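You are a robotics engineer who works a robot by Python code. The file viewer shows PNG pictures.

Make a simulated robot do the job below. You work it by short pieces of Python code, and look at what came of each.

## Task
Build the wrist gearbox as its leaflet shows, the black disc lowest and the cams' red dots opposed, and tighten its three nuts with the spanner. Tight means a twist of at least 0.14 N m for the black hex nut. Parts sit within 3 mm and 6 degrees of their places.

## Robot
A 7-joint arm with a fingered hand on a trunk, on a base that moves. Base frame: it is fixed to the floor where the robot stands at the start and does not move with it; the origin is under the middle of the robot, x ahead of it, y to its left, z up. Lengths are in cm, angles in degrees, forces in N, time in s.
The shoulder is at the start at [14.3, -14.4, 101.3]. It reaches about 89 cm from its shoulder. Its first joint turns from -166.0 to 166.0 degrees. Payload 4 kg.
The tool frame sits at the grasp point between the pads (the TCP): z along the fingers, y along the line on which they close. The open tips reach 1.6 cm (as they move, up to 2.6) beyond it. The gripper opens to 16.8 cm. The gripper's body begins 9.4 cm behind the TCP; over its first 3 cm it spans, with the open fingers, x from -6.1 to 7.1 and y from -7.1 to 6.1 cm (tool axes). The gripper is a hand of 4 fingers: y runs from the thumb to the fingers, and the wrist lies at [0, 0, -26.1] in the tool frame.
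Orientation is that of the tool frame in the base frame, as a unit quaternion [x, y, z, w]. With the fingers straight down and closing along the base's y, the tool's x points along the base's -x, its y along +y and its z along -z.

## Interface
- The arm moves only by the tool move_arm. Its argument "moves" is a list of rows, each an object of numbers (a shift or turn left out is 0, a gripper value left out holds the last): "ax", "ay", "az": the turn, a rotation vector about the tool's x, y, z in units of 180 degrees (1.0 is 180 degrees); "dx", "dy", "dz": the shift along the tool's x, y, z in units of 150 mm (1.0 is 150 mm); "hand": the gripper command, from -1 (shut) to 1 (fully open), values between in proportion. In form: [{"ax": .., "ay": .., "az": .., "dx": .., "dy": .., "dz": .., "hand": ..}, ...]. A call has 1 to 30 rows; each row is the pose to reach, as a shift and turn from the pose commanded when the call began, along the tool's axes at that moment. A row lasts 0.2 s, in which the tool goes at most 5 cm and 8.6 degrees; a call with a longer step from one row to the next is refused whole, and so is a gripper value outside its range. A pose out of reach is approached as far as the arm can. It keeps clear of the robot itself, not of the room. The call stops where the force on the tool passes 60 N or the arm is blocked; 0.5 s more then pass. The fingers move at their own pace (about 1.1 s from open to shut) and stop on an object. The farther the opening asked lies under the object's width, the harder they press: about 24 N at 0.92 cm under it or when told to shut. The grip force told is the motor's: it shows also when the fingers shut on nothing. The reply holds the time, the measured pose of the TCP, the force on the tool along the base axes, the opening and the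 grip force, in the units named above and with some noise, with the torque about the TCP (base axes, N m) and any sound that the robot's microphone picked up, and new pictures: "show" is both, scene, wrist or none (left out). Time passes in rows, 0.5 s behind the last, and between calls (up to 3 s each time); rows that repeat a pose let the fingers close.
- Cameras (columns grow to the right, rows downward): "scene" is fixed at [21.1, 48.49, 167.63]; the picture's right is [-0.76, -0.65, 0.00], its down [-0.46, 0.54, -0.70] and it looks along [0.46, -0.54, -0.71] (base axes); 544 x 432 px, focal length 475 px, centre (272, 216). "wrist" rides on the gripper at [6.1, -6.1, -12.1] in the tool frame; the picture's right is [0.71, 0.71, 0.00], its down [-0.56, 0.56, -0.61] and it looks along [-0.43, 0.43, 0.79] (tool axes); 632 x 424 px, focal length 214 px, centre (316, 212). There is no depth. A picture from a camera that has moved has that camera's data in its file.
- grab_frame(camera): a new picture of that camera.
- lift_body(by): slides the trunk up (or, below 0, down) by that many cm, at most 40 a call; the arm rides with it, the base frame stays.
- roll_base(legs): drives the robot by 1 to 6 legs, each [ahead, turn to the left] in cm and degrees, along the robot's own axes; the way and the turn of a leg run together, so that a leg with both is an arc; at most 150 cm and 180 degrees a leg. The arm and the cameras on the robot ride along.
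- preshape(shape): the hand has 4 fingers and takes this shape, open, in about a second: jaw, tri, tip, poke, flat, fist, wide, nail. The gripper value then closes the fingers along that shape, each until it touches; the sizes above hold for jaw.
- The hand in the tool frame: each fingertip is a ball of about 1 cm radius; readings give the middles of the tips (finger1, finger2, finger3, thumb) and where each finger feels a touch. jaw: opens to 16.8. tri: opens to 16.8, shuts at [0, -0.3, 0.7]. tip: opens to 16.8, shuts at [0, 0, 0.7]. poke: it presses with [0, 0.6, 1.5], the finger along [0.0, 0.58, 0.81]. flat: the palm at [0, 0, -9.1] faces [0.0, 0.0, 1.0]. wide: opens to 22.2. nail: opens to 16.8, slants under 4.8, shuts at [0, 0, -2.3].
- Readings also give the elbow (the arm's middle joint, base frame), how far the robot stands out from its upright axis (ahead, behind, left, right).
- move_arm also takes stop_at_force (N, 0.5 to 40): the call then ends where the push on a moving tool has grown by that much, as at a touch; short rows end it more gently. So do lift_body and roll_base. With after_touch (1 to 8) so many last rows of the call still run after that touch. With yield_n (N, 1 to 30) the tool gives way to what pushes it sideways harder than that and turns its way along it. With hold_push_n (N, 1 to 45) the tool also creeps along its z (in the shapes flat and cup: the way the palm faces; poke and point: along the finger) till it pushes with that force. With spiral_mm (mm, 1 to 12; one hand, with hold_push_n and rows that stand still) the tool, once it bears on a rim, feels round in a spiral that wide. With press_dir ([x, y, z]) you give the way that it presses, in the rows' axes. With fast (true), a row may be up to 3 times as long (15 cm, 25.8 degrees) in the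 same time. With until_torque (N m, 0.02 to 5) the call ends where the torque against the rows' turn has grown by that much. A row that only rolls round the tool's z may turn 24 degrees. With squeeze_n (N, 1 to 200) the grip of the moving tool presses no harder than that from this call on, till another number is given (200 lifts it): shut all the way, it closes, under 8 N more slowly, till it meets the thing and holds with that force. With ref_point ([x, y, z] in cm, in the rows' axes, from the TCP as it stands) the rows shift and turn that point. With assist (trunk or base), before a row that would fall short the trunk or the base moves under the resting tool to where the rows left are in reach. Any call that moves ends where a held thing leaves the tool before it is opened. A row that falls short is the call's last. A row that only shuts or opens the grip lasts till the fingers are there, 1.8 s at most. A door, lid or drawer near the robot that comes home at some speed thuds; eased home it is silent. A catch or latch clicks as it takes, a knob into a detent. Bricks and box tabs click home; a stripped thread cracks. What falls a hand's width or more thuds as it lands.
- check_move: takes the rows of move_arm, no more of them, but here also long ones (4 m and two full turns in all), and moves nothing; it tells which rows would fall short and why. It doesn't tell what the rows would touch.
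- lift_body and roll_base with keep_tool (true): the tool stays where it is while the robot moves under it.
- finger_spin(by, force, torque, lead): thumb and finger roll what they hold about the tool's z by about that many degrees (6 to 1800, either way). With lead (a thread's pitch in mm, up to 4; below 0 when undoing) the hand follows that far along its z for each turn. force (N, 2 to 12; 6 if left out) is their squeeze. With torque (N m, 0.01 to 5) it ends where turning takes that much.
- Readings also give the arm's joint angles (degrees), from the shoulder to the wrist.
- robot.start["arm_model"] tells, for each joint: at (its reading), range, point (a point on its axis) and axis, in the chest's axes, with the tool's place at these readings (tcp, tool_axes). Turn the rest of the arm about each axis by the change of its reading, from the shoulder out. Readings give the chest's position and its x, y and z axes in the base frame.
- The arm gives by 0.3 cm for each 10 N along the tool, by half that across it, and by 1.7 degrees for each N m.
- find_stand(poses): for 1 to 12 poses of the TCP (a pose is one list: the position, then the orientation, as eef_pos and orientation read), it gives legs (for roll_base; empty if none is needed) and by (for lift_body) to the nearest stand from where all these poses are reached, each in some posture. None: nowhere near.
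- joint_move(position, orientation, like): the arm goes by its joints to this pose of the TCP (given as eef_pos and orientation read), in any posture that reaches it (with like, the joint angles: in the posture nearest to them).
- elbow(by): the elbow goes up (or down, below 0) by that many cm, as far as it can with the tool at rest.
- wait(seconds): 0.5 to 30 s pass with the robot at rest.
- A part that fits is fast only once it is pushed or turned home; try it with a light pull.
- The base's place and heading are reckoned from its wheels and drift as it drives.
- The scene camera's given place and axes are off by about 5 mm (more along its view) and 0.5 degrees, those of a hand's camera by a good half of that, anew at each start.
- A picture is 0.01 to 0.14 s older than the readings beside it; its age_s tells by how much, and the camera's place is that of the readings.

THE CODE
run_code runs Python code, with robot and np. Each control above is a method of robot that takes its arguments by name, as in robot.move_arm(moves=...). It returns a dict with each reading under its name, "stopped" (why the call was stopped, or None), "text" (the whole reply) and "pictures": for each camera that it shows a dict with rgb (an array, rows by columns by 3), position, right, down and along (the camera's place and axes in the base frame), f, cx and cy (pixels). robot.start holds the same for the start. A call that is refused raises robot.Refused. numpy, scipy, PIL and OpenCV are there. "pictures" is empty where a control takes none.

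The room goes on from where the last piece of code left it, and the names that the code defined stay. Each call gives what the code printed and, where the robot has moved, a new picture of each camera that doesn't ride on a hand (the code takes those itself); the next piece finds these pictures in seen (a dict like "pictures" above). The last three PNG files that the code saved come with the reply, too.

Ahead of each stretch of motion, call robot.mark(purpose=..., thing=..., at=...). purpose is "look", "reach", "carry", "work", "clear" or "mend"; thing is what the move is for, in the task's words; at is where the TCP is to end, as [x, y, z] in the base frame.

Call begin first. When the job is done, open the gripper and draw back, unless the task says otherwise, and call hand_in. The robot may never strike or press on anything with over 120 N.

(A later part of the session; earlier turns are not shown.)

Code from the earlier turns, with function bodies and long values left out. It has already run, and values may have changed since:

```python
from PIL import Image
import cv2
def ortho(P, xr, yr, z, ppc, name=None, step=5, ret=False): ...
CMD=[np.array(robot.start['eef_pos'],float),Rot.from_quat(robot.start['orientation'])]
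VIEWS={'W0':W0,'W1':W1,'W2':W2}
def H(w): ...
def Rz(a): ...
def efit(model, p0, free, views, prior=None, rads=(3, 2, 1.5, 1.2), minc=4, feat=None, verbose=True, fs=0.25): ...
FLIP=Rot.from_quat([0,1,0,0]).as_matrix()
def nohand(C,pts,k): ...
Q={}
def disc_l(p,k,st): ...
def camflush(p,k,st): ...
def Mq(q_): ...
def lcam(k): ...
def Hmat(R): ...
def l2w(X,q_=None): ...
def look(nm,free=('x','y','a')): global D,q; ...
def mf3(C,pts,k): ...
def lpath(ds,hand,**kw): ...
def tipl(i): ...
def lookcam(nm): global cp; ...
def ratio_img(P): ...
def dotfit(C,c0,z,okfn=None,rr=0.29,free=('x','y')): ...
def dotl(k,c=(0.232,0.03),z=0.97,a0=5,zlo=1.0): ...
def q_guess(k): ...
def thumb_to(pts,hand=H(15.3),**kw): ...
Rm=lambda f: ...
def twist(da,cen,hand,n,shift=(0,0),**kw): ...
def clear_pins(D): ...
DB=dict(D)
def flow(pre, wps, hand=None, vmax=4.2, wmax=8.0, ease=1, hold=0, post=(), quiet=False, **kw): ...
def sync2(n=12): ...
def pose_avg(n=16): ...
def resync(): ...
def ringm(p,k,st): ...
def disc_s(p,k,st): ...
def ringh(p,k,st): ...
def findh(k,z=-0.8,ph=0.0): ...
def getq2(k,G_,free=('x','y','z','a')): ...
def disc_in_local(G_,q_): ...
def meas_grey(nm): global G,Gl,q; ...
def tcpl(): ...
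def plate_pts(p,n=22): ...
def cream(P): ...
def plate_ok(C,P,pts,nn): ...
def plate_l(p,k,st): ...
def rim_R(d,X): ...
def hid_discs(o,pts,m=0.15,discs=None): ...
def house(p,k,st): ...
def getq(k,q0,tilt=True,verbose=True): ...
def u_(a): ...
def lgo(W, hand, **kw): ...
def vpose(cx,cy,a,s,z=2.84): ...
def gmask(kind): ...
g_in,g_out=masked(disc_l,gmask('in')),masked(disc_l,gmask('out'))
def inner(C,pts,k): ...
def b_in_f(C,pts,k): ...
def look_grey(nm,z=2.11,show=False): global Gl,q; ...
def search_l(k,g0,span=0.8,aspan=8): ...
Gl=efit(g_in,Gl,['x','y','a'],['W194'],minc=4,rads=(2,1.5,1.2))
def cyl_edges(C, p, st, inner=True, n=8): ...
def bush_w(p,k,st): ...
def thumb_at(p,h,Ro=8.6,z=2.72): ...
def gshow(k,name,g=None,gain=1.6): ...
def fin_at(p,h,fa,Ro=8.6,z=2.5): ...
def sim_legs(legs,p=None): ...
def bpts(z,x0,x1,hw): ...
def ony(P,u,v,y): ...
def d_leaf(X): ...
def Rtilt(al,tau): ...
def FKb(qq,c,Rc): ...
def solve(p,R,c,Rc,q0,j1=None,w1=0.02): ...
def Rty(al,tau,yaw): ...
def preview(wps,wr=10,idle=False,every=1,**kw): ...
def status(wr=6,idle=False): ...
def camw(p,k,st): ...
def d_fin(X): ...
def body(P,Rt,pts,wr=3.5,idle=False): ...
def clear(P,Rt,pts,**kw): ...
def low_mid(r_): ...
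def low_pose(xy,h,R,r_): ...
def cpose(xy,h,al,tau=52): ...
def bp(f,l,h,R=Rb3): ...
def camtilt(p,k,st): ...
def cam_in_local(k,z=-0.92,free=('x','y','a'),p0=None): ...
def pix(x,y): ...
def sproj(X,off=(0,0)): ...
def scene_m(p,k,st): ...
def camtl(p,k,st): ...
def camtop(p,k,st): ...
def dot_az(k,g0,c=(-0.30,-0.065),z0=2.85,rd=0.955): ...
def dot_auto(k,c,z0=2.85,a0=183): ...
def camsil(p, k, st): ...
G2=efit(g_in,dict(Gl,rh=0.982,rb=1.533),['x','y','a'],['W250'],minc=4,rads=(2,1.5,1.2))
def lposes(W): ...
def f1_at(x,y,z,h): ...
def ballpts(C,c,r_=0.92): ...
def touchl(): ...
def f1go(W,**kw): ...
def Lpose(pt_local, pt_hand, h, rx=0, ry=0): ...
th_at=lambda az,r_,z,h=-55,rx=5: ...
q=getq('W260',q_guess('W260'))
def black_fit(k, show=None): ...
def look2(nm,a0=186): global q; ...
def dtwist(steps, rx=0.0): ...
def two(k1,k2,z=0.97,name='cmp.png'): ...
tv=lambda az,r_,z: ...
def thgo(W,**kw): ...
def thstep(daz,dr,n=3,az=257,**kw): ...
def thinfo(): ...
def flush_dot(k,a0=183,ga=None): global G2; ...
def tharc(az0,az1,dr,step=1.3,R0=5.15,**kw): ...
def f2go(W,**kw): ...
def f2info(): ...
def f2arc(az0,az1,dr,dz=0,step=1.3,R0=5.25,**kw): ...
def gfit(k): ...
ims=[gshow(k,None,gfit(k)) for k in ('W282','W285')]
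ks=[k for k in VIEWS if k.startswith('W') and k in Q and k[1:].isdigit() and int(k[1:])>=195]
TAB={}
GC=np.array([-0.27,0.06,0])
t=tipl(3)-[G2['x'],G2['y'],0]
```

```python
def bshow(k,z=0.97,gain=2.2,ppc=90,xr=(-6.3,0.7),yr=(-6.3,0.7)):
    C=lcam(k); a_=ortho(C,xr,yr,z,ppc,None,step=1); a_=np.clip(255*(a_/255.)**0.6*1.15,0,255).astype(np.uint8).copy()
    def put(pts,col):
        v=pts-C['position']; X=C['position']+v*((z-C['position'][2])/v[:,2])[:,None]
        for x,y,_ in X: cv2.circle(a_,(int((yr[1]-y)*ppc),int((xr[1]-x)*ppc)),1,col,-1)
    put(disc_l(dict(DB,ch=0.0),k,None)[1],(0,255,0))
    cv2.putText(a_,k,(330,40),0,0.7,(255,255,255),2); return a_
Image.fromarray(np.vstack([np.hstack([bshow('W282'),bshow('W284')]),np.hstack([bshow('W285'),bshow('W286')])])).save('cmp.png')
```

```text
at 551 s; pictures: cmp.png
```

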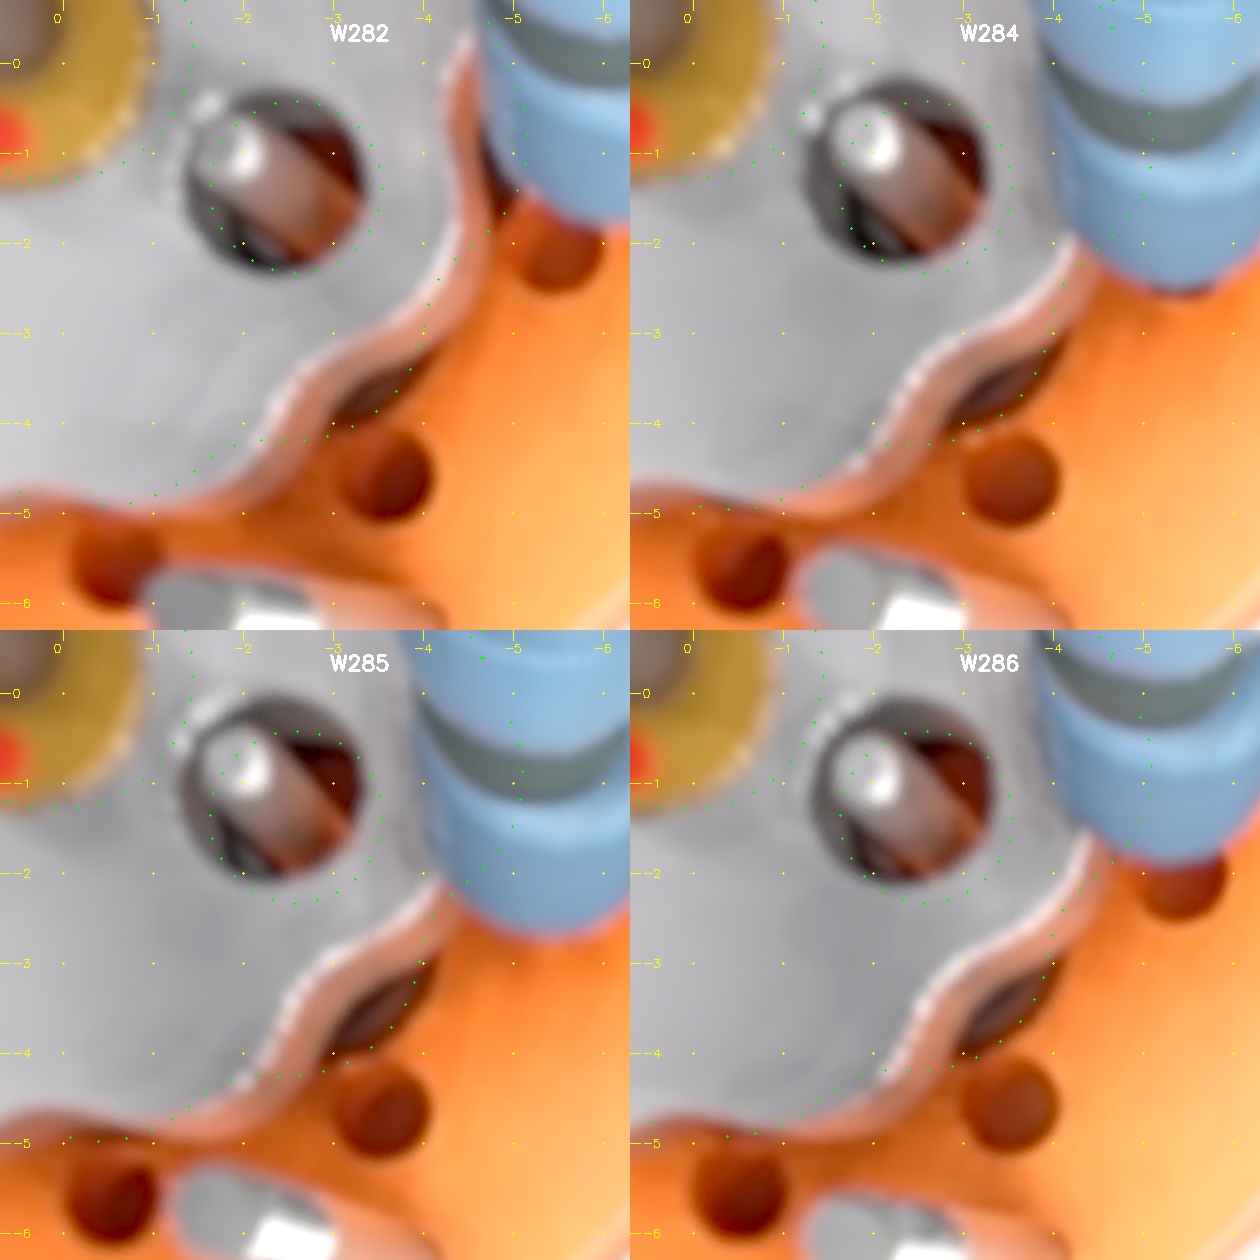

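```python
def dotrow(k):
    g=None
    if k in TAB: g=dict(x=TAB[k][0],y=TAB[k][1],a=TAB[k][2])
    else:
        best=None
        for a_ in (-8,-4,0,4,8):
            g_=efit(g_in,dict(Gl,x=-0.27,y=0,a=a_,rh=0.982,rb=1.533),['x','y','a'],[k],minc=4,rads=(2.5,2,1.5,1.2),verbose=False); n_=g_['_data'][0][3].sum()
            if best is None or n_>best[0]: best=(n_,g_)
        g=best[1]
    C=lcam(k); p_=dotfit(C,np.array([-0.28,0,2.0])+0.955*u_(178),2.0,rr=0.305,okfn=lambda C,pts:nohand(C,pts,k)); v=np.array([p_['x']-g['x'],p_['y']-g['y']])
    return '%s t%.0f disc %.3f %.3f %5.1f dot %.3f %.3f  bore-az %.1f shaft-az %.1f'%(k,VIEWS[k]['rd']['t'],g['x'],g['y'],g['a'],p_['x'],p_['y'],np.degrees(np.arctan2(v[1],v[0]))%360,np.degrees(np.arctan2(p_['y'],p_['x']))%360)
for i in range(258,287):
    k='W%d'%i
    if k in Q:
        try: print(dotrow(k))
        except Exception as e: print(k,e)
```

```text
W258 Method 'lm' doesn't work when the number of residuals is less than the number of variables.
W259 t508 disc -0.337 -0.028  -0.1 dot -1.154 -0.160  bore-az 189.2 shaft-az 187.9
W260 t510 disc -0.303 -0.049   0.8 dot -1.220 -0.184  bore-az 188.4 shaft-az 188.6
W261 t512 disc -0.307 -0.052   0.7 dot -1.232 -0.192  bore-az 188.6 shaft-az 188.8
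W262 t513 disc -0.299 -0.046   0.7 dot -1.230 -0.186  bore-az 188.5 shaft-az 188.6
W263 t514 disc -0.303 -0.048   0.8 dot -1.225 -0.188  bore-az 188.7 shaft-az 188.7
W264 t516 disc -0.301 -0.017   0.5 dot -1.219 -0.169  bore-az 189.4 shaft-az 187.9
W265 t518 disc -0.276 0.022  -1.5 dot -1.214 -0.125  bore-az 188.9 shaft-az 185.9
W266 t519 disc -0.288 0.040  -3.9 dot -1.227 -0.088  bore-az 187.8 shaft-az 184.1
W267 t520 disc -0.264 0.049  -7.1 dot -1.188 -0.012  bore-az 183.8 shaft-az 180.6
W268 t522 disc -0.251 0.028  -3.2 dot -1.218 -0.061  bore-az 185.2 shaft-az 182.9
W269 t523 disc -0.222 0.052   0.4 dot -1.193 -0.074  bore-az 187.4 shaft-az 183.6
W270 t526 disc -0.241 0.078  -5.3 dot -1.194 0.144  bore-az 176.0 shaft-az 173.1
W271 t527 disc -0.274 0.071  -2.4 dot -1.207 0.108  bore-az 177.7 shaft-az 174.9
W272 t528 disc -0.238 0.090  -2.2 dot -1.173 0.191  bore-az 173.8 shaft-az 170.7
W273 t533 disc -0.224 0.090  -1.8 dot -1.189 0.203  bore-az 173.4 shaft-az 170.3
W274 t535 disc -0.268 0.026  -0.5 dot -1.190 0.186  bore-az 170.2 shaft-az 171.1
W275 t536 disc -0.277 -0.035   1.1 dot -1.225 0.113  bore-az 171.1 shaft-az 174.7
W276 t537 disc -0.274 -0.060   5.8 dot -1.225 0.002  bore-az 176.3 shaft-az 179.9
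W277 t538 disc -0.276 -0.057   6.0 dot -1.231 0.006  bore-az 176.2 shaft-az 179.7
W278 t539 disc -0.271 -0.064   5.5 dot -1.223 0.001  bore-az 176.1 shaft-az 179.9
W279 t540 disc -0.218 -0.067   4.2 dot -1.180 0.004  bore-az 175.8 shaft-az 179.8
W280 t541 disc -0.236 -0.075   3.0 dot -1.192 0.020  bore-az 174.4 shaft-az 179.0
W281 t545 disc -0.285 -0.105   2.5 dot -1.226 0.003  bore-az 173.5 shaft-az 179.9
W282 t545 disc -0.285 -0.106   2.5 dot -1.229 0.002  bore-az 173.5 shaft-az 179.9
W283 t547 disc -0.264 -0.051   2.5 dot -1.202 0.039  bore-az 174.6 shaft-az 178.2
W284 t548 disc -0.263 0.059   2.9 dot -1.217 0.083  bore-az 178.6 shaft-az 176.1
W285 t549 disc -0.270 0.062   5.3 dot -1.209 0.092  bore-az 178.2 shaft-az 175.6
W286 t551 disc -0.268 0.094   5.8 dot -1.202 0.136  bore-az 177.4 shaft-az 173.5
at 551 s; pictures: none, as the robot has not moved
```

```python
th=5.8; gc=np.array([-0.27,0.0,0])
pt=gc+5.35*u_(300+th); pf=gc+5.12*u_(100+th); mid=(pt+pf)/2; print(mid,np.linalg.norm(pt-pf))
c=tcpl(); zt=c[2]+0.02; hh=20+th
W=[(c[0]-0.05,c[1]-0.55,zt+0.15,26.6),(c[0]+0.5,c[1]-0.8,zt+0.8,26.6),(-1.7,-0.45,zt+1.05,26.3),(-0.2,0.05,zt+1.0,hh),(mid[0],mid[1],zt+0.6,hh),(mid[0],mid[1],zt+0.1,hh),(mid[0],mid[1],zt,hh),(mid[0],mid[1],zt,hh)]
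robot.mark(purpose='mend',thing='grey disc',at=list(map(float,lposes(W)[-1][0])))
r=lgo(W,None,stop_at_force=6)
look2('W287',176); print(tipl(3),tipl(1))
```

```text
[0.6  0.29 0.  ] 10.31101452511513
t 553.9 pos [68.63, -23.38, 92.69] yaw -65.3 tilt 0.3 F [-1.0, -0.2, 0.0] T [0.01, -0.01, 0.01] w 9.81 ff 0.1 stop None q [-1.6, -60.2, 14.5, 111.7, 0.1, 54.2, 35.4]
    joints allow a turn about the tool's z of: [140.0, -210.0]
    stops so far: 2, the hardest at 87 N
   tips [[12.42, -0.03, -1.31], [0.13, 5.95, 0.6], [-12.46, 0.07, -1.36], [0.01, -5.92, 0.59]]
W287 cam in tool [  6.05  -6.03 -12.03] by cmd [  6.06  -5.99 -12.11] tips [[12.42, -0.03, -1.31], [0.13, 5.95, 0.6], [-12.46, 0.07, -1.36], [0.01, -5.92, 0.59]]
tcp local [0.58 0.35 2.79] h 26.2 tilt 0.2 -0.0 []
disc -0.218 0.060 6.08 n 85
W287 dot -1.183 0.148 from bore centre r 0.97 az 174.8 from shaft az 172.9
[ 3.19 -4.96  2.22] [-2.17  5.63  2.18]
at 554 s; pictures: scene, crop.png
```

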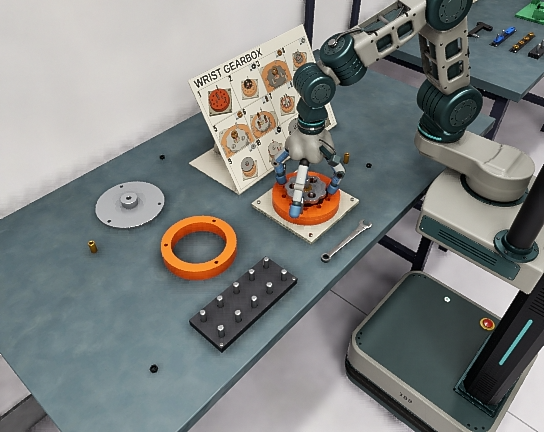

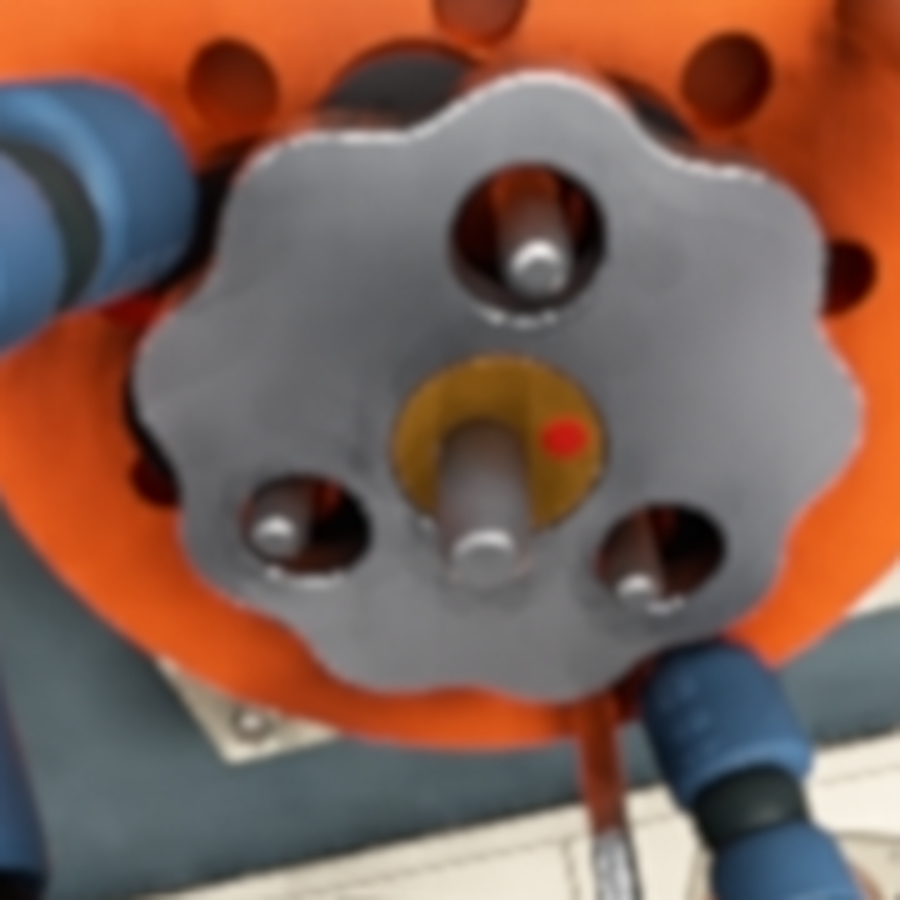

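```python
pb_=black_fit('W287')
gc=np.array([-0.26,-0.03,0]); th=6.0
pt=gc+5.42*u_(300+th); pf=gc+5.08*u_(100+th); mid=(pt+pf)/2; wd=np.linalg.norm(pt-pf)-2.0; print(mid,wd)
c=tcpl(); zt=c[2]-0.06
W=[(c[0]+(mid[0]-c[0])*s,c[1]+(mid[1]-c[1])*s,zt,26.0) for s in (0.3,0.6,1,1,1,1)]
r=lgo(W,[H(9.4),H(9.0),H(8.7),H(wd),H(wd),H(wd)],squeeze_n=9)
look2('W288',176); print(tipl(3),tipl(1))
```

```text
x=0.271(0.010) y=-0.102(0.008) a=1.259(0.298) | n [20] rms 0.24
[0.63 0.22 0.  ] 8.340649954782426
t 555.7 pos [68.56, -23.79, 92.63] yaw -65.9 tilt 0.4 F [1.6, -2.1, 4.1] T [-0.02, 0.01, -0.03] w 8.03 ff 1.6 stop None q [-1.6, -60.3, 14.0, 112.0, 0.2, 54.3, 36.0]
    mean force: [1.65, -1.24, 4.83]
    touch: [-, [0.0, 4.55, 0.71], -, [0.13, -4.48, 0.84]]
    joints allow a turn about the tool's z of: [140.0, -210.0]
    stops so far: 2, the hardest at 87 N
   tips [[11.0, -0.02, -0.18], [-0.02, 4.88, 0.58], [-11.1, -0.04, -0.26], [0.01, -4.83, 0.58]]
W288 cam in tool [  6.31  -6.17 -12.1 ] by cmd [  6.02  -6.16 -12.18] tips [[11.0, -0.02, -0.18], [-0.02, 4.88, 0.58], [-11.1, -0.04, -0.26], [0.01, -4.83, 0.58]]
tcp local [0.72 0.27 2.95] h 25.7 tilt 0.1 0.0 [None, array([-1.25,  4.37,  2.23]), None, array([ 2.55, -3.83,  2.12])]
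disc -0.228 -0.008 5.31 n 87
W288 dot -1.188 0.116 from bore centre r 0.97 az 172.7 from shaft az 174.4
[ 2.81 -4.09  2.38] [-1.37  4.67  2.36]
at 556 s; pictures: scene, crop.png
```

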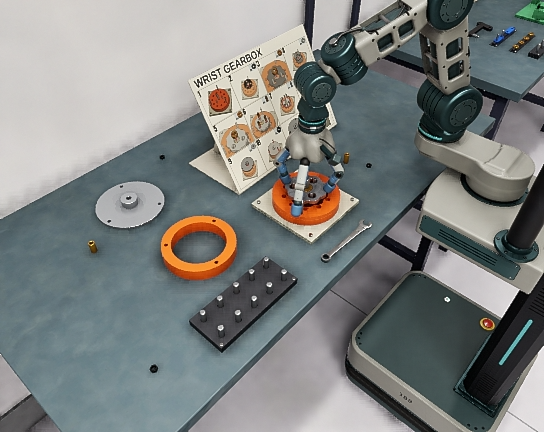

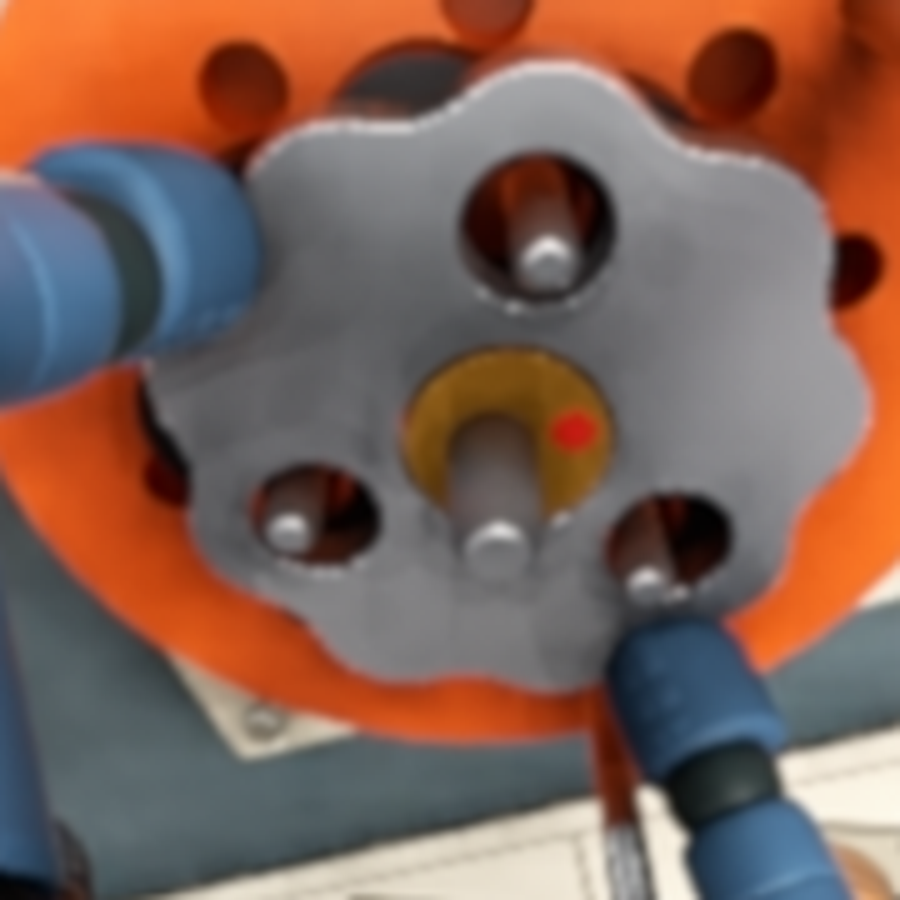

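```python
def about(c0,ang,shift=(0,0,0)):
    c=tcpl(); v=c-np.array([c0[0],c0[1],c[2]]); d=Rz(ang)@v-v+np.array(shift); return (d[0],d[1],d[2],ang)
gc=np.array([-0.25,0.0])
r=lpath([about(gc,a) for a in (-1.3,-2.6,-4,-4)],None)
look2('W289',176); print(tipl(3),tipl(1))
```

```text
t 557.0 pos [68.46, -23.67, 92.87] yaw -69.9 tilt 0.1 F [0.8, -0.6, 3.0] T [0.09, 0.0, 0.06] w 7.95 ff 3.4 stop None q [-1.9, -60.0, 13.7, 112.4, 0.1, 54.1, 40.1]
    touch: [-, [-0.1, 4.59, 0.78], -, [0.11, -4.39, 0.77]]
    joints allow a turn about the tool's z of: [140.0, -210.0]
    stops so far: 2, the hardest at 87 N
   tips [[11.9, -0.01, -0.83], [0.0, 5.0, 0.7], [-11.92, -0.03, -0.72], [0.01, -4.83, 0.58]]
W289 cam in tool [  6.17  -6.11 -12.02] by cmd [  5.97  -6.13 -12.33] tips [[11.9, -0.01, -0.83], [0.0, 5.0, 0.7], [-11.92, -0.03, -0.72], [0.01, -4.83, 0.58]]
tcp local [0.73 0.16 2.96] h 21.7 tilt -0.0 -0.1 [None, array([-0.88,  4.46,  2.18]), None, array([ 2.25, -3.96,  2.19])]
disc -0.298 -0.026 1.84 n 89
W289 dot -1.219 0.119 from bore centre r 0.93 az 171.1 from shaft az 174.4
[ 2.5  -4.33  2.37] [-1.12  4.81  2.26]
at 557 s; pictures: scene, crop.png
```

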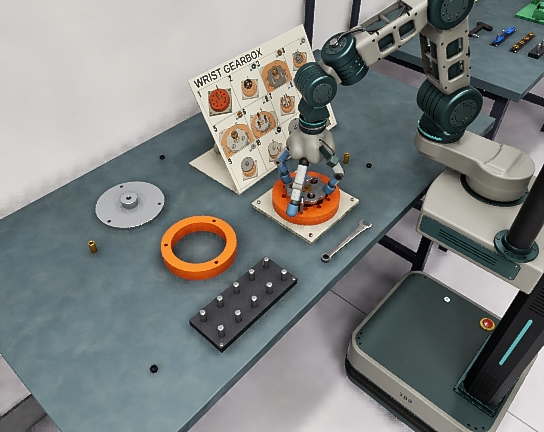

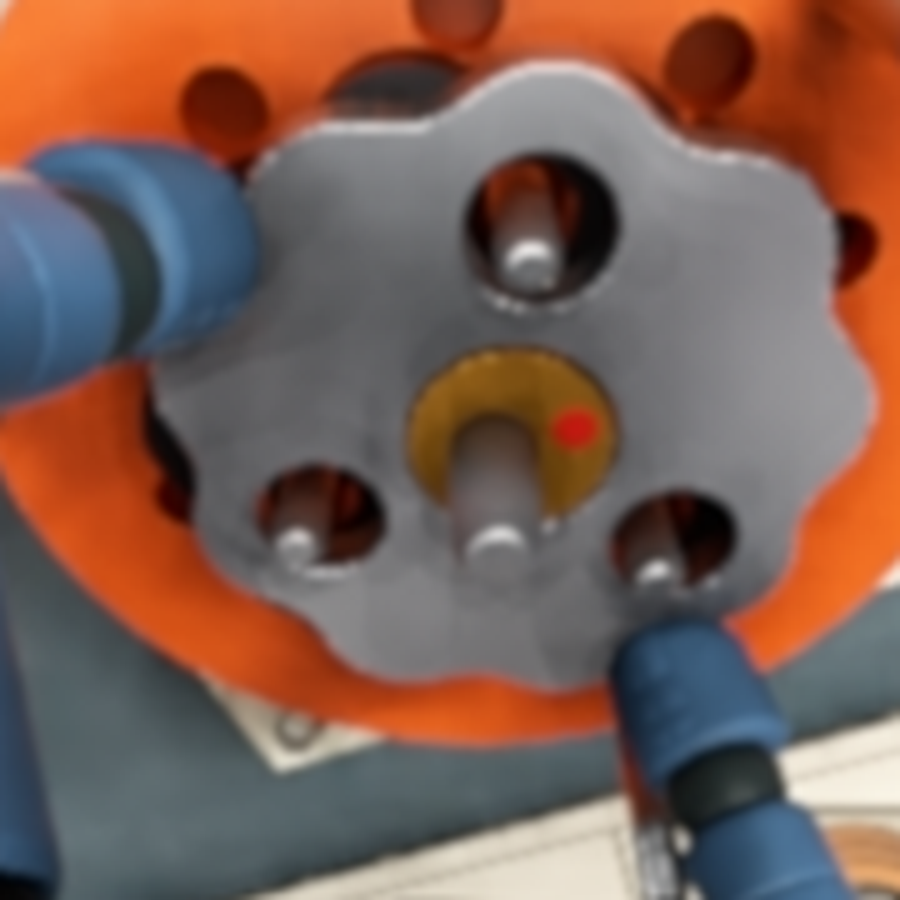

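```python
r=lpath([about(gc,-1,(0.02,0,0)),about(gc,-2,(0.04,0,0)),about(gc,-2,(0.04,-0.07,0)),about(gc,-2,(0.04,-0.14,0)),about(gc,-2,(0.04,-0.2,0)),about(gc,-2,(0.04,-0.2,0))],None)
look2('W290',176); print(tipl(3),tipl(1))
```

```text
t 558.7 pos [68.35, -23.61, 92.5] yaw -71.7 tilt 0.2 F [1.9, -1.1, 2.0] T [0.02, 0.0, -0.02] w 8.19 ff 0.6 stop None q [-2.2, -60.1, 13.5, 113.0, 0.2, 53.7, 42.2]
    touch: [-, [0.12, 4.75, 0.71], -, [0.05, -4.38, 0.74]]
    joints allow a turn about the tool's z of: [130.0, -210.0]
    stops so far: 2, the hardest at 87 N
   tips [[12.28, 0.02, -1.14], [0.0, 5.18, 0.72], [-12.14, 0.06, -1.11], [-0.05, -4.94, 0.69]]
W290 cam in tool [  6.17  -6.1  -12.16] by cmd [  6.02  -5.97 -12.11] tips [[12.28, 0.02, -1.14], [0.0, 5.18, 0.72], [-12.14, 0.06, -1.11], [-0.05, -4.94, 0.69]]
tcp local [ 0.65 -0.04  2.79] h 19.8 tilt -0.1 -0.1 [None, array([-1.07,  4.39,  2.09]), None, array([ 2.09, -4.17,  2.05])]
disc -0.294 -0.039 0.64 n 86
W290 dot -1.223 0.12 from bore centre r 0.94 az 170.3 from shaft az 174.4
[ 2.37 -4.67  2.1 ] [-1.11  4.83  2.08]
at 559 s; pictures: scene, crop.png
```

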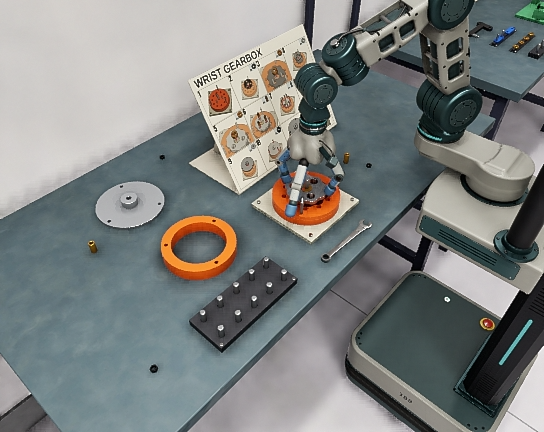

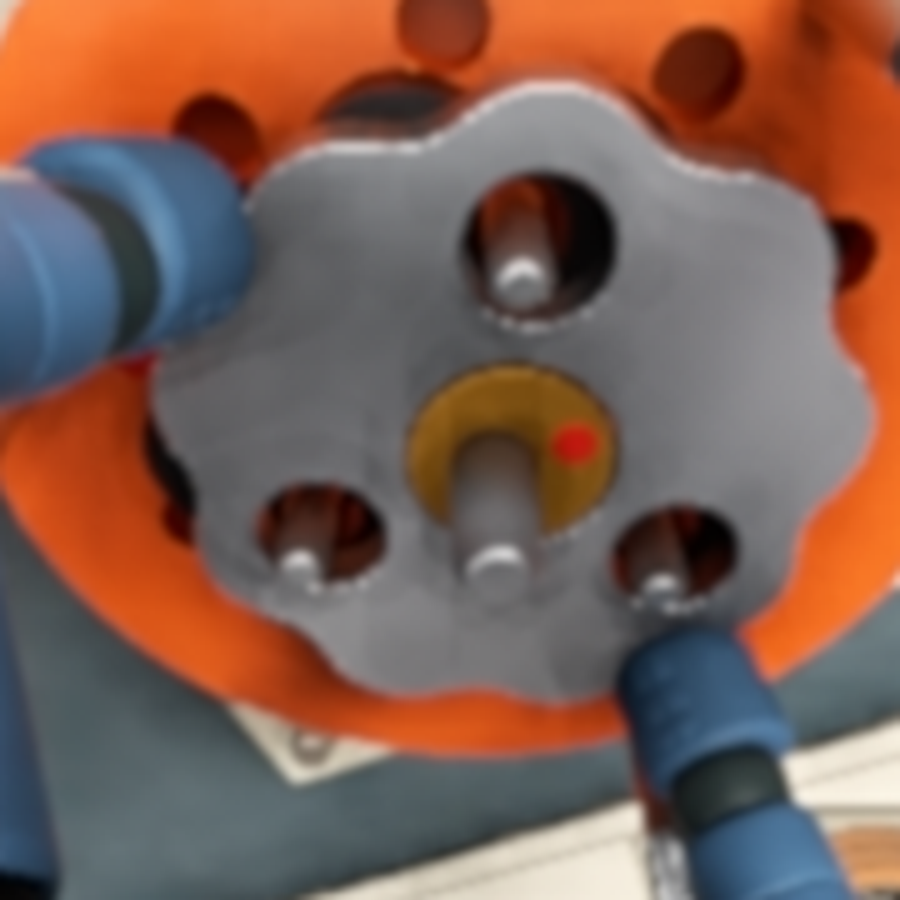

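```python
gc=np.array([-0.28,-0.04])
r=lpath([about(gc,0.3,(0,-0.07,0)),about(gc,1.6,(0,-0.1,0)),about(gc,2.9,(0,-0.1,0)),about(gc,4.2,(0,-0.1,0)),about(gc,5.4,(0,-0.1,0)),about(gc,5.4,(0,-0.1,0))],None)
look2('W291',176); print(tipl(3),tipl(1)); pb_=black_fit('W291')
```

```text
t 560.4 pos [68.35, -23.59, 92.49] yaw -66.6 tilt 0.3 F [1.0, 0.1, 0.0] T [0.03, -0.05, -0.02] w 8.3 ff 0.8 stop None q [-1.9, -60.6, 13.6, 112.9, 0.5, 53.6, 37.0]
    touch: [-, [-0.01, 4.78, 0.71], -, [0.08, -4.34, 0.73]]
    joints allow a turn about the tool's z of: [140.0, -210.0]
    stops so far: 2, the hardest at 87 N
   tips [[11.62, 0.01, -0.56], [0.0, 5.18, 0.72], [-11.71, 0.05, -0.67], [-0.01, -4.95, 0.62]]
W291 cam in tool [  6.19  -6.03 -12.16] by cmd [  6.08  -5.87 -12.08] tips [[11.62, 0.01, -0.56], [0.0, 5.18, 0.72], [-11.71, 0.05, -0.67], [-0.01, -4.95, 0.62]]
tcp local [ 0.65 -0.04  2.82] h 25.1 tilt -0.2 -0.0 [None, array([-1.37,  4.29,  2.13]), None, array([ 2.42, -4.01,  2.07])]
disc -0.268 -0.049 3.64 n 86
W291 dot -1.217 0.07 from bore centre r 0.96 az 172.8 from shaft az 176.7
[ 2.76 -4.52  2.18] [-1.55  4.65  2.12]
x=0.262(0.011) y=-0.104(0.008) a=1.269(0.343) | n [17] rms 0.21
at 560 s; pictures: scene, crop.png
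```

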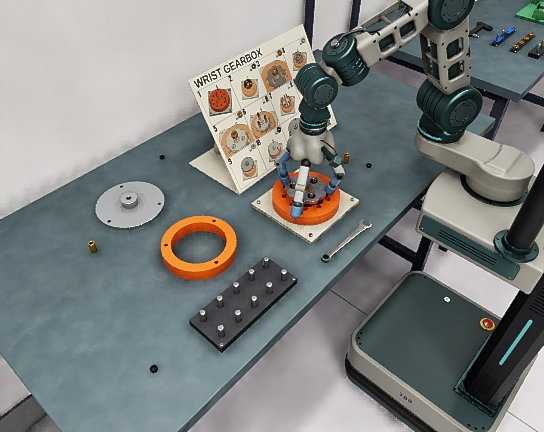

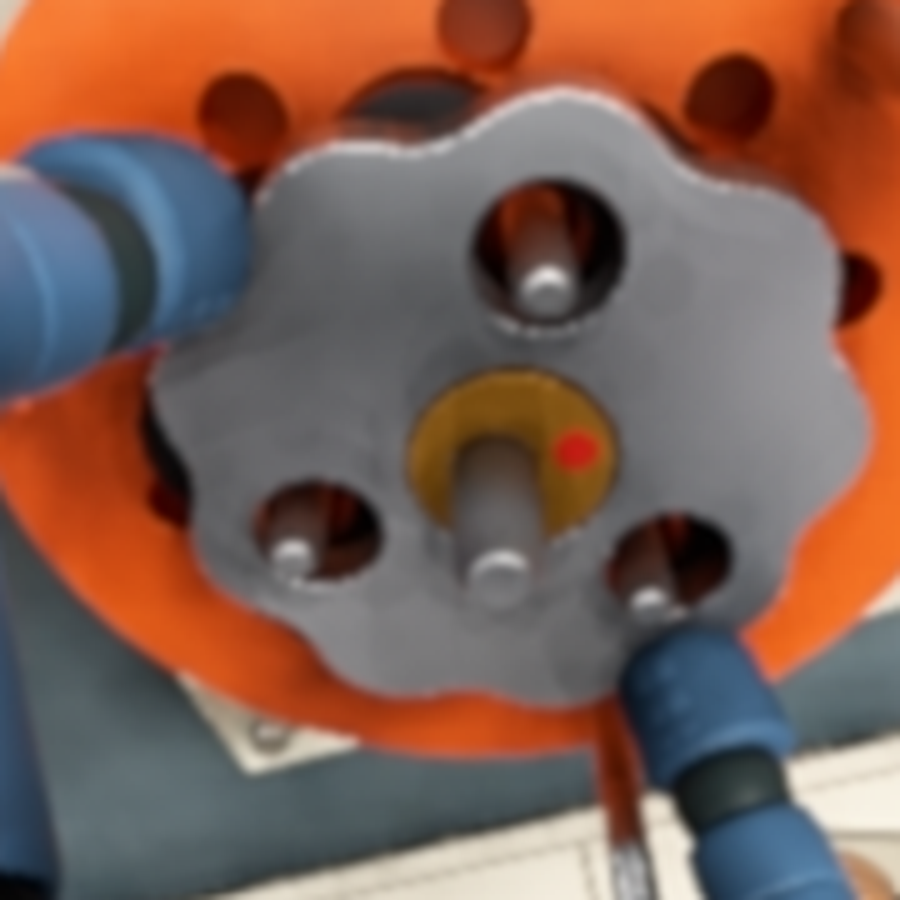

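```python
r=lpath([about(gc,1.0,(0,-0.04,0)),about(gc,2.0,(0,-0.06,0)),about(gc,2.9,(0,-0.06,0)),about(gc,2.9,(0,-0.06,0))],None)
look2('W292',176); print(tipl(3),tipl(1))
```

```text
t 561.7 pos [68.28, -23.64, 92.5] yaw -63.9 tilt 0.5 F [2.3, -0.5, 2.0] T [-0.02, 0.0, -0.03] w 8.37 ff 3.2 stop None q [-1.8, -60.6, 13.9, 112.6, 0.2, 53.9, 34.4]
    touch: [-, [-0.02, 4.94, 0.67], -, [0.11, -4.76, 1.2]]
    joints allow a turn about the tool's z of: [140.0, -200.0]
    stops so far: 2, the hardest at 87 N
   tips [[12.13, 0.07, -1.07], [-0.04, 5.27, 0.7], [-12.09, -0.06, -0.99], [-0.01, -4.95, 0.62]]
W292 cam in tool [  6.2   -6.01 -12.3 ] by cmd [  6.1   -5.83 -12.26] tips [[12.13, 0.07, -1.07], [-0.04, 5.27, 0.7], [-12.09, -0.06, -0.99], [-0.01, -4.95, 0.62]]
tcp local [ 0.79 -0.01  2.89] h 27.6 tilt 0.2 0.1 [None, array([-1.48,  4.38,  2.2 ]), None, array([ 2.9 , -4.28,  1.7 ])]
disc -0.242 -0.073 6.55 n 80
W292 dot -1.185 -0.022 from bore centre r 0.95 az 176.9 from shaft az 181.1
[ 3.09 -4.39  2.29] [-1.62  4.68  2.17]
at 562 s; pictures: scene, crop.png
```

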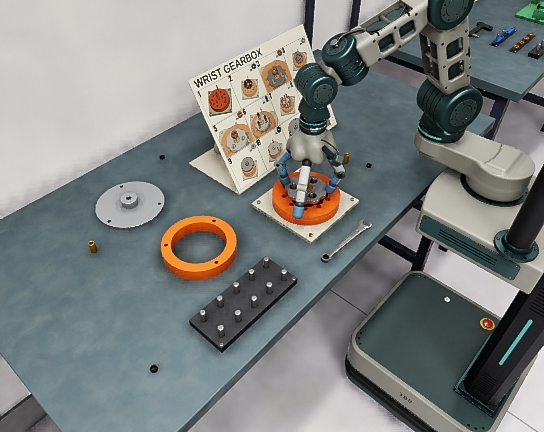

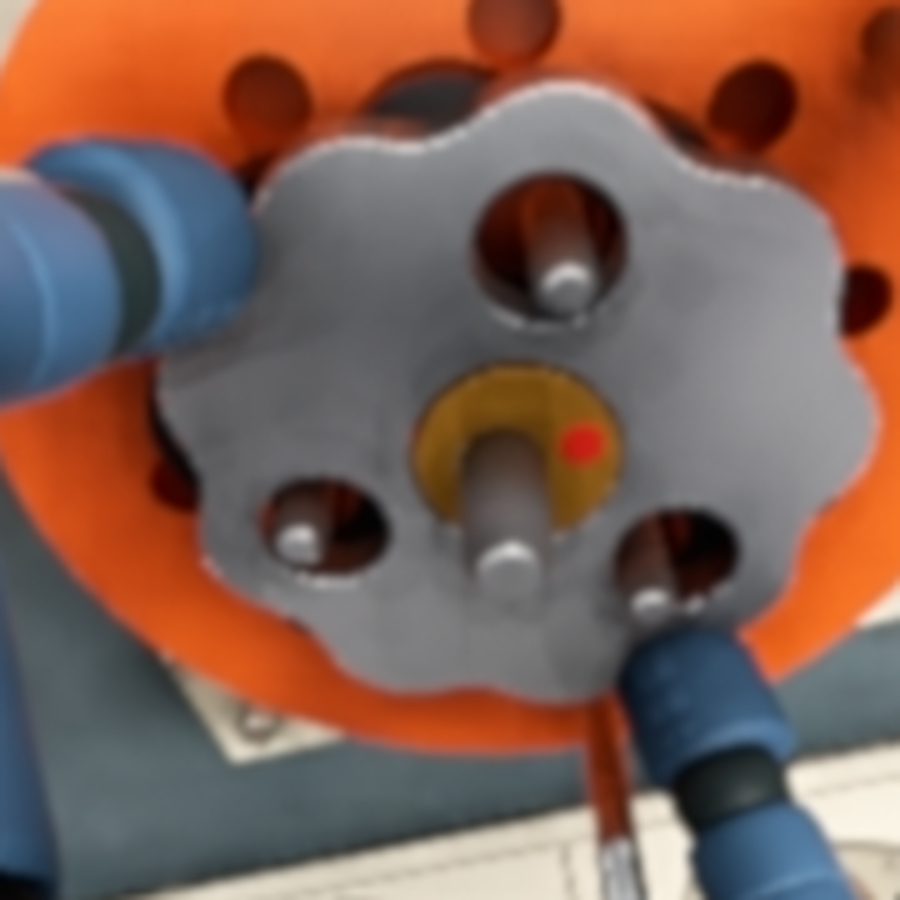

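```python
gc=np.array([-0.26,-0.04])
r=lpath([about(gc,-0.3,(0,0.2,0.03)),about(gc,-1.2,(0,0.36,0.04))]+[about(gc,a,(0.0,0.38,0.04)) for a in (-2.6,-4.0,-5.4,-6.6,-6.6)],None)
look2('W293',176); print(tipl(3),tipl(1))
```

```text
t 563.8 pos [68.48, -23.51, 92.8] yaw -69.8 tilt 0.4 F [1.1, -0.7, 5.4] T [0.03, -0.06, 0.01] w 8.17 ff 1.0 stop None q [-2.3, -59.9, 13.4, 112.7, 0.5, 53.8, 40.0]
    touch: [-, [0.07, 4.55, 0.81], -, [0.1, -4.34, 0.71]]
    joints allow a turn about the tool's z of: [140.0, -210.0]
    stops so far: 2, the hardest at 87 N
   tips [[11.63, 0.01, -0.6], [-0.07, 5.17, 0.65], [-11.79, 0.02, -0.71], [-0.01, -4.95, 0.62]]
W293 cam in tool [  6.11  -6.3  -12.08] by cmd [  6.09  -6.28 -12.25] tips [[11.63, 0.01, -0.6], [-0.07, 5.17, 0.65], [-11.79, 0.02, -0.71], [-0.01, -4.95, 0.62]]
tcp local [0.56 0.14 2.99] h 21.8 tilt -0.2 0.0 [None, array([-1.19,  4.34,  2.2 ]), None, array([ 2.08, -3.93,  2.26])]
disc -0.309 0.001 2.78 n 85
W293 dot -1.248 0.086 from bore centre r 0.94 az 174.9 from shaft az 176.1
[ 2.41 -4.46  2.34] [-1.29  4.97  2.36]
at 564 s; pictures: scene, crop.png
```

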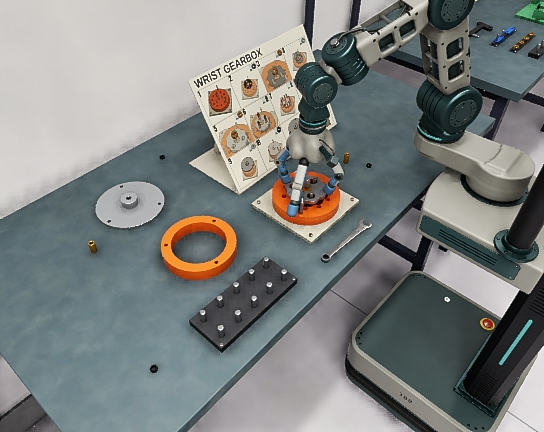

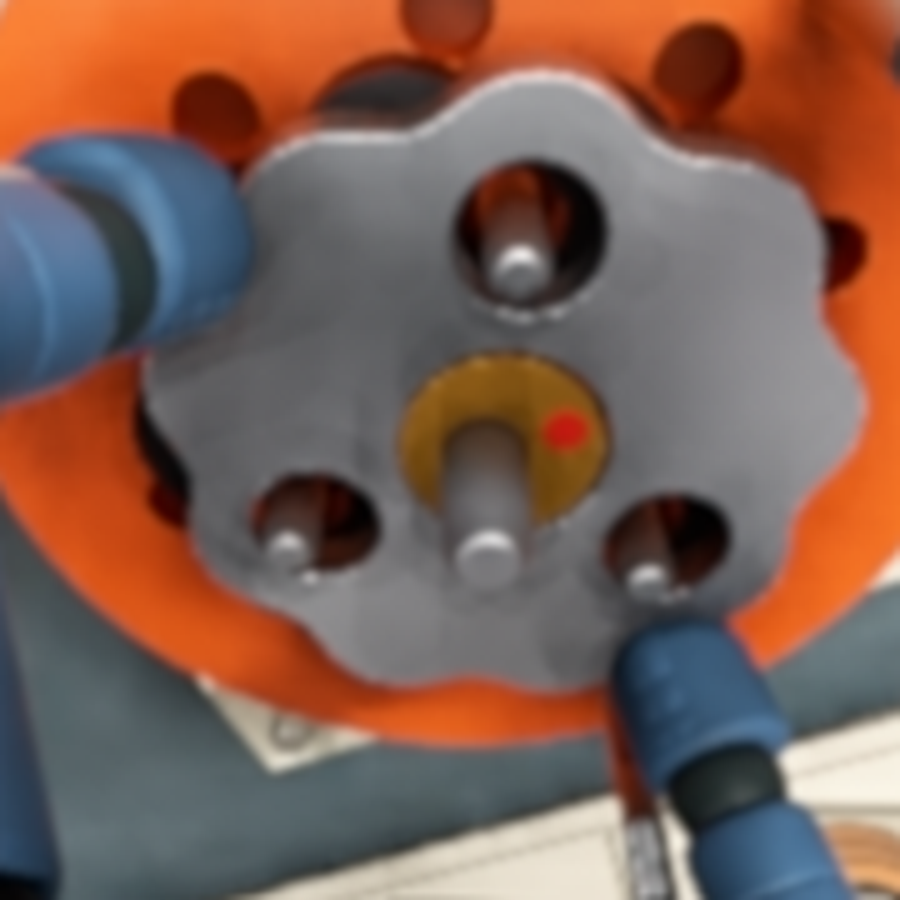

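```python
r=lpath([about(gc,-0.2,(0.1,0,0)),about(gc,-1.4,(0.14,0,0)),about(gc,-2.8,(0.16,0,0)),about(gc,-2.8,(0.16,0,0))],None)
look2('W294',176); print(tipl(3),tipl(1))
```

```text
t 564.9 pos [68.35, -23.66, 92.61] yaw -72.8 tilt 0.4 F [0.3, 0.7, 2.1] T [-0.02, -0.01, 0.07] w 8.27 ff 1.1 stop None q [-2.3, -59.3, 13.5, 113.0, -0.4, 53.8, 43.0]
    touch: [-, [-0.22, 4.69, 0.7], -, [0.14, -4.45, 0.69]]
    joints allow a turn about the tool's z of: [130.0, -210.0]
    stops so far: 2, the hardest at 87 N
   tips [[12.16, 0.02, -1.09], [0.02, 5.21, 0.67], [-12.18, 0.04, -0.95], [-0.01, -4.95, 0.62]]
W294 cam in tool [  6.22  -6.06 -11.97] by cmd [  6.16  -6.   -12.06] tips [[12.16, 0.02, -1.09], [0.02, 5.21, 0.67], [-12.18, 0.04, -0.95], [-0.01, -4.95, 0.62]]
tcp local [0.77 0.08 2.8 ] h 18.9 tilt 0.3 -0.4 [None, array([-0.55,  4.58,  2.07]), None, array([ 2.07, -4.18,  2.14])]
disc -0.295 -0.022 0.48 n 85
W294 dot -1.23 0.068 from bore centre r 0.94 az 174.5 from shaft az 176.8
[ 2.38 -4.61  2.21] [-0.94  4.99  2.1 ]
at 565 s; pictures: scene, crop.png
```

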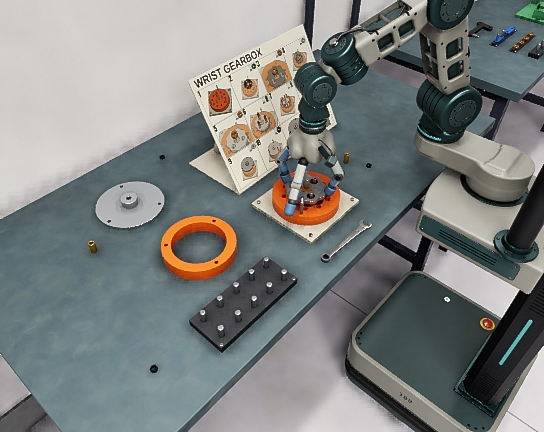

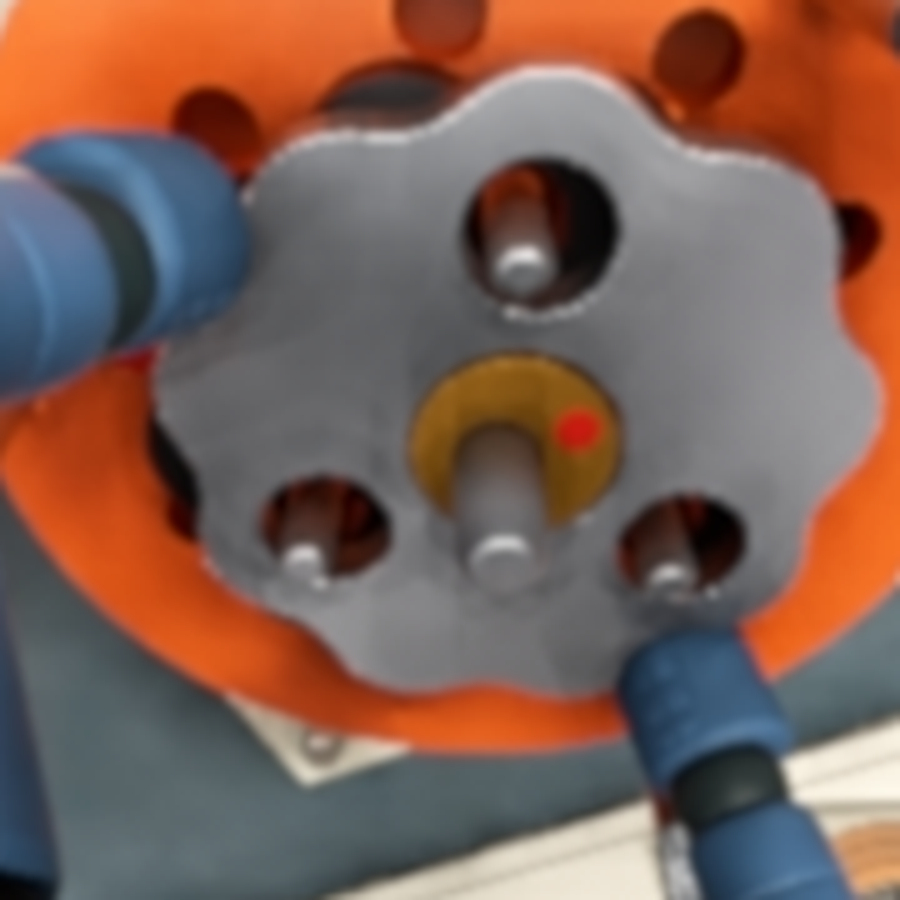

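```python
r=lpath([about(gc,-1.2,(0.02,0.02,0)),about(gc,-2.5,(0.04,0.04,0)),about(gc,-2.5,(0.04,0.04,0))],None)
look2('W295',176); print(tipl(3),tipl(1))
```

```text
t 565.9 pos [68.34, -23.73, 92.68] yaw -74.9 tilt 0.2 F [-0.2, 1.2, 0.9] T [-0.01, -0.1, 0.12] w 8.08 ff 0.8 stop None q [-2.5, -59.2, 13.3, 113.2, -0.1, 53.8, 45.1]
    touch: [-, [-0.95, 6.85, -2.44], -, [0.15, -4.48, 0.69]]
    joints allow a turn about the tool's z of: [130.0, -220.0]
    stops so far: 2, the hardest at 87 N
   tips [[12.16, 0.02, -1.09], [-0.07, 5.06, 0.68], [-12.14, 0.03, -1.16], [-0.01, -4.95, 0.62]]
W295 cam in tool [  6.21  -6.05 -11.98] by cmd [  6.15  -6.08 -12.07] tips [[12.16, 0.02, -1.09], [-0.07, 5.06, 0.68], [-12.14, 0.03, -1.16], [-0.01, -4.95, 0.62]]
tcp local [0.72 0.09 2.86] h 16.7 tilt 0.2 -0.2 [None, array([-0.33,  6.93,  5.27]), None, array([ 1.86, -4.25,  2.18])]
disc -0.275 -0.058 -0.85 n 86
W295 dot -1.213 0.049 from bore centre r 0.94 az 173.5 from shaft az 177.7
[ 2.15 -4.66  2.25] [-0.67  4.95  2.16]
at 566 s; pictures: scene, crop.png
```

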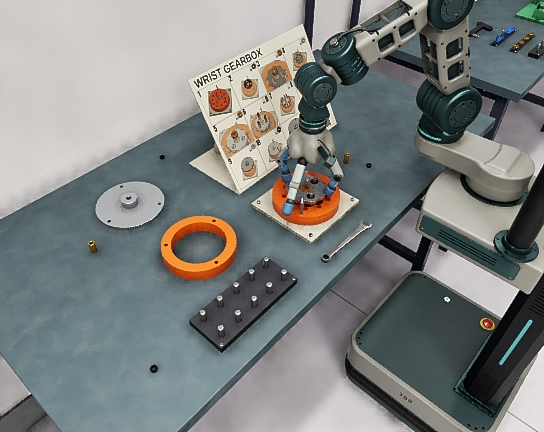

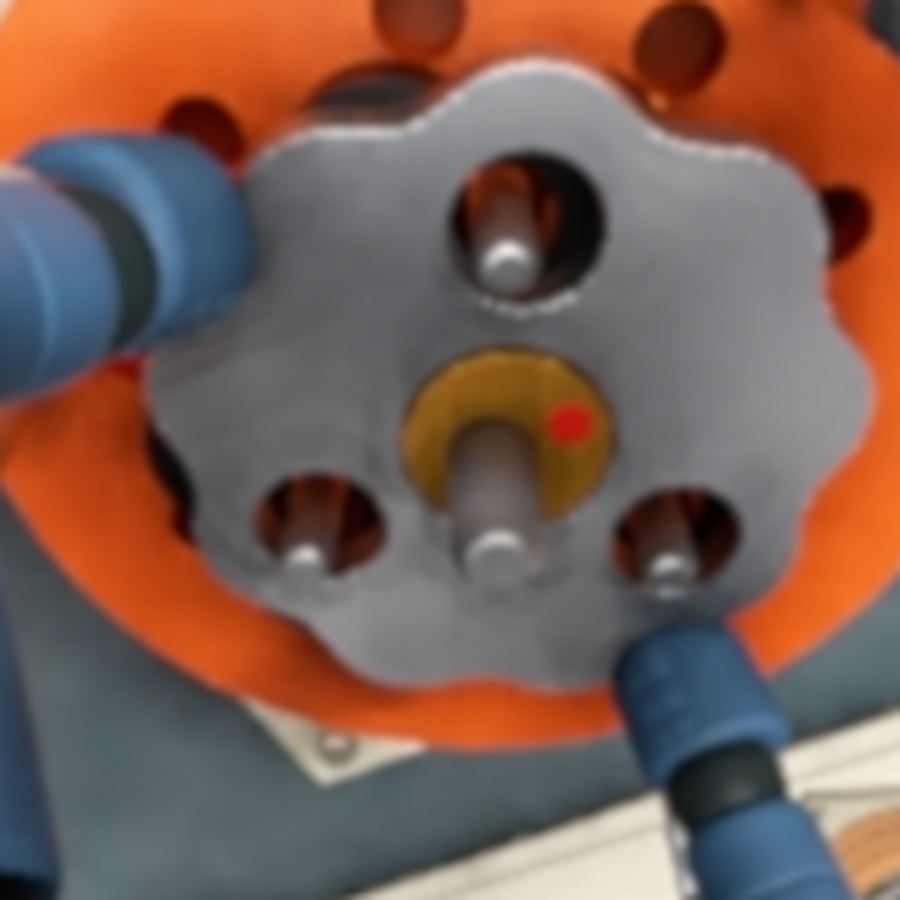

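```python
r=lpath([about(gc,1.2,(0.0,-0.08,0)),about(gc,2.3,(0.04,-0.16,0)),about(gc,3.3,(0.07,-0.18,0)),about(gc,3.3,(0.07,-0.18,0))],None)
look2('W296',176); print(tipl(3),tipl(1))
```

```text
t 566.8 pos [68.3, -23.91, 92.62] yaw -72.2 tilt 0.2 F [0.8, -0.4, 0.3] T [0.03, 0.01, 0.01] w 8.24 ff 0.7 stop None q [-2.3, -60.0, 12.9, 113.9, 0.5, 53.3, 42.4]
    touch: [-, [-0.09, 4.82, 0.63], -, [-0.1, -4.66, 1.15]]
    joints allow a turn about the tool's z of: [130.0, -210.0]
    stops so far: 2, the hardest at 87 N
   tips [[12.16, 0.02, -1.09], [0.01, 5.19, 0.75], [-12.31, -0.01, -1.16], [-0.01, -4.95, 0.62]]
W296 cam in tool [  6.19  -6.01 -11.98] by cmd [  6.05  -5.99 -11.98] tips [[12.16, 0.02, -1.09], [0.01, 5.19, 0.75], [-12.31, -0.01, -1.16], [-0.01, -4.95, 0.62]]
tcp local [ 0.91 -0.02  2.79] h 19.3 tilt -0.2 -0.0 [None, array([-0.6 ,  4.56,  2.18]), None, array([ 2.55, -4.38,  1.62])]
disc -0.266 -0.025 -0.94 n 87
W296 dot -1.218 0.063 from bore centre r 0.96 az 174.7 from shaft az 177.0
[ 2.56 -4.68  2.15] [-0.82  4.88  2.06]
at 567 s; pictures: scene, crop.png
```

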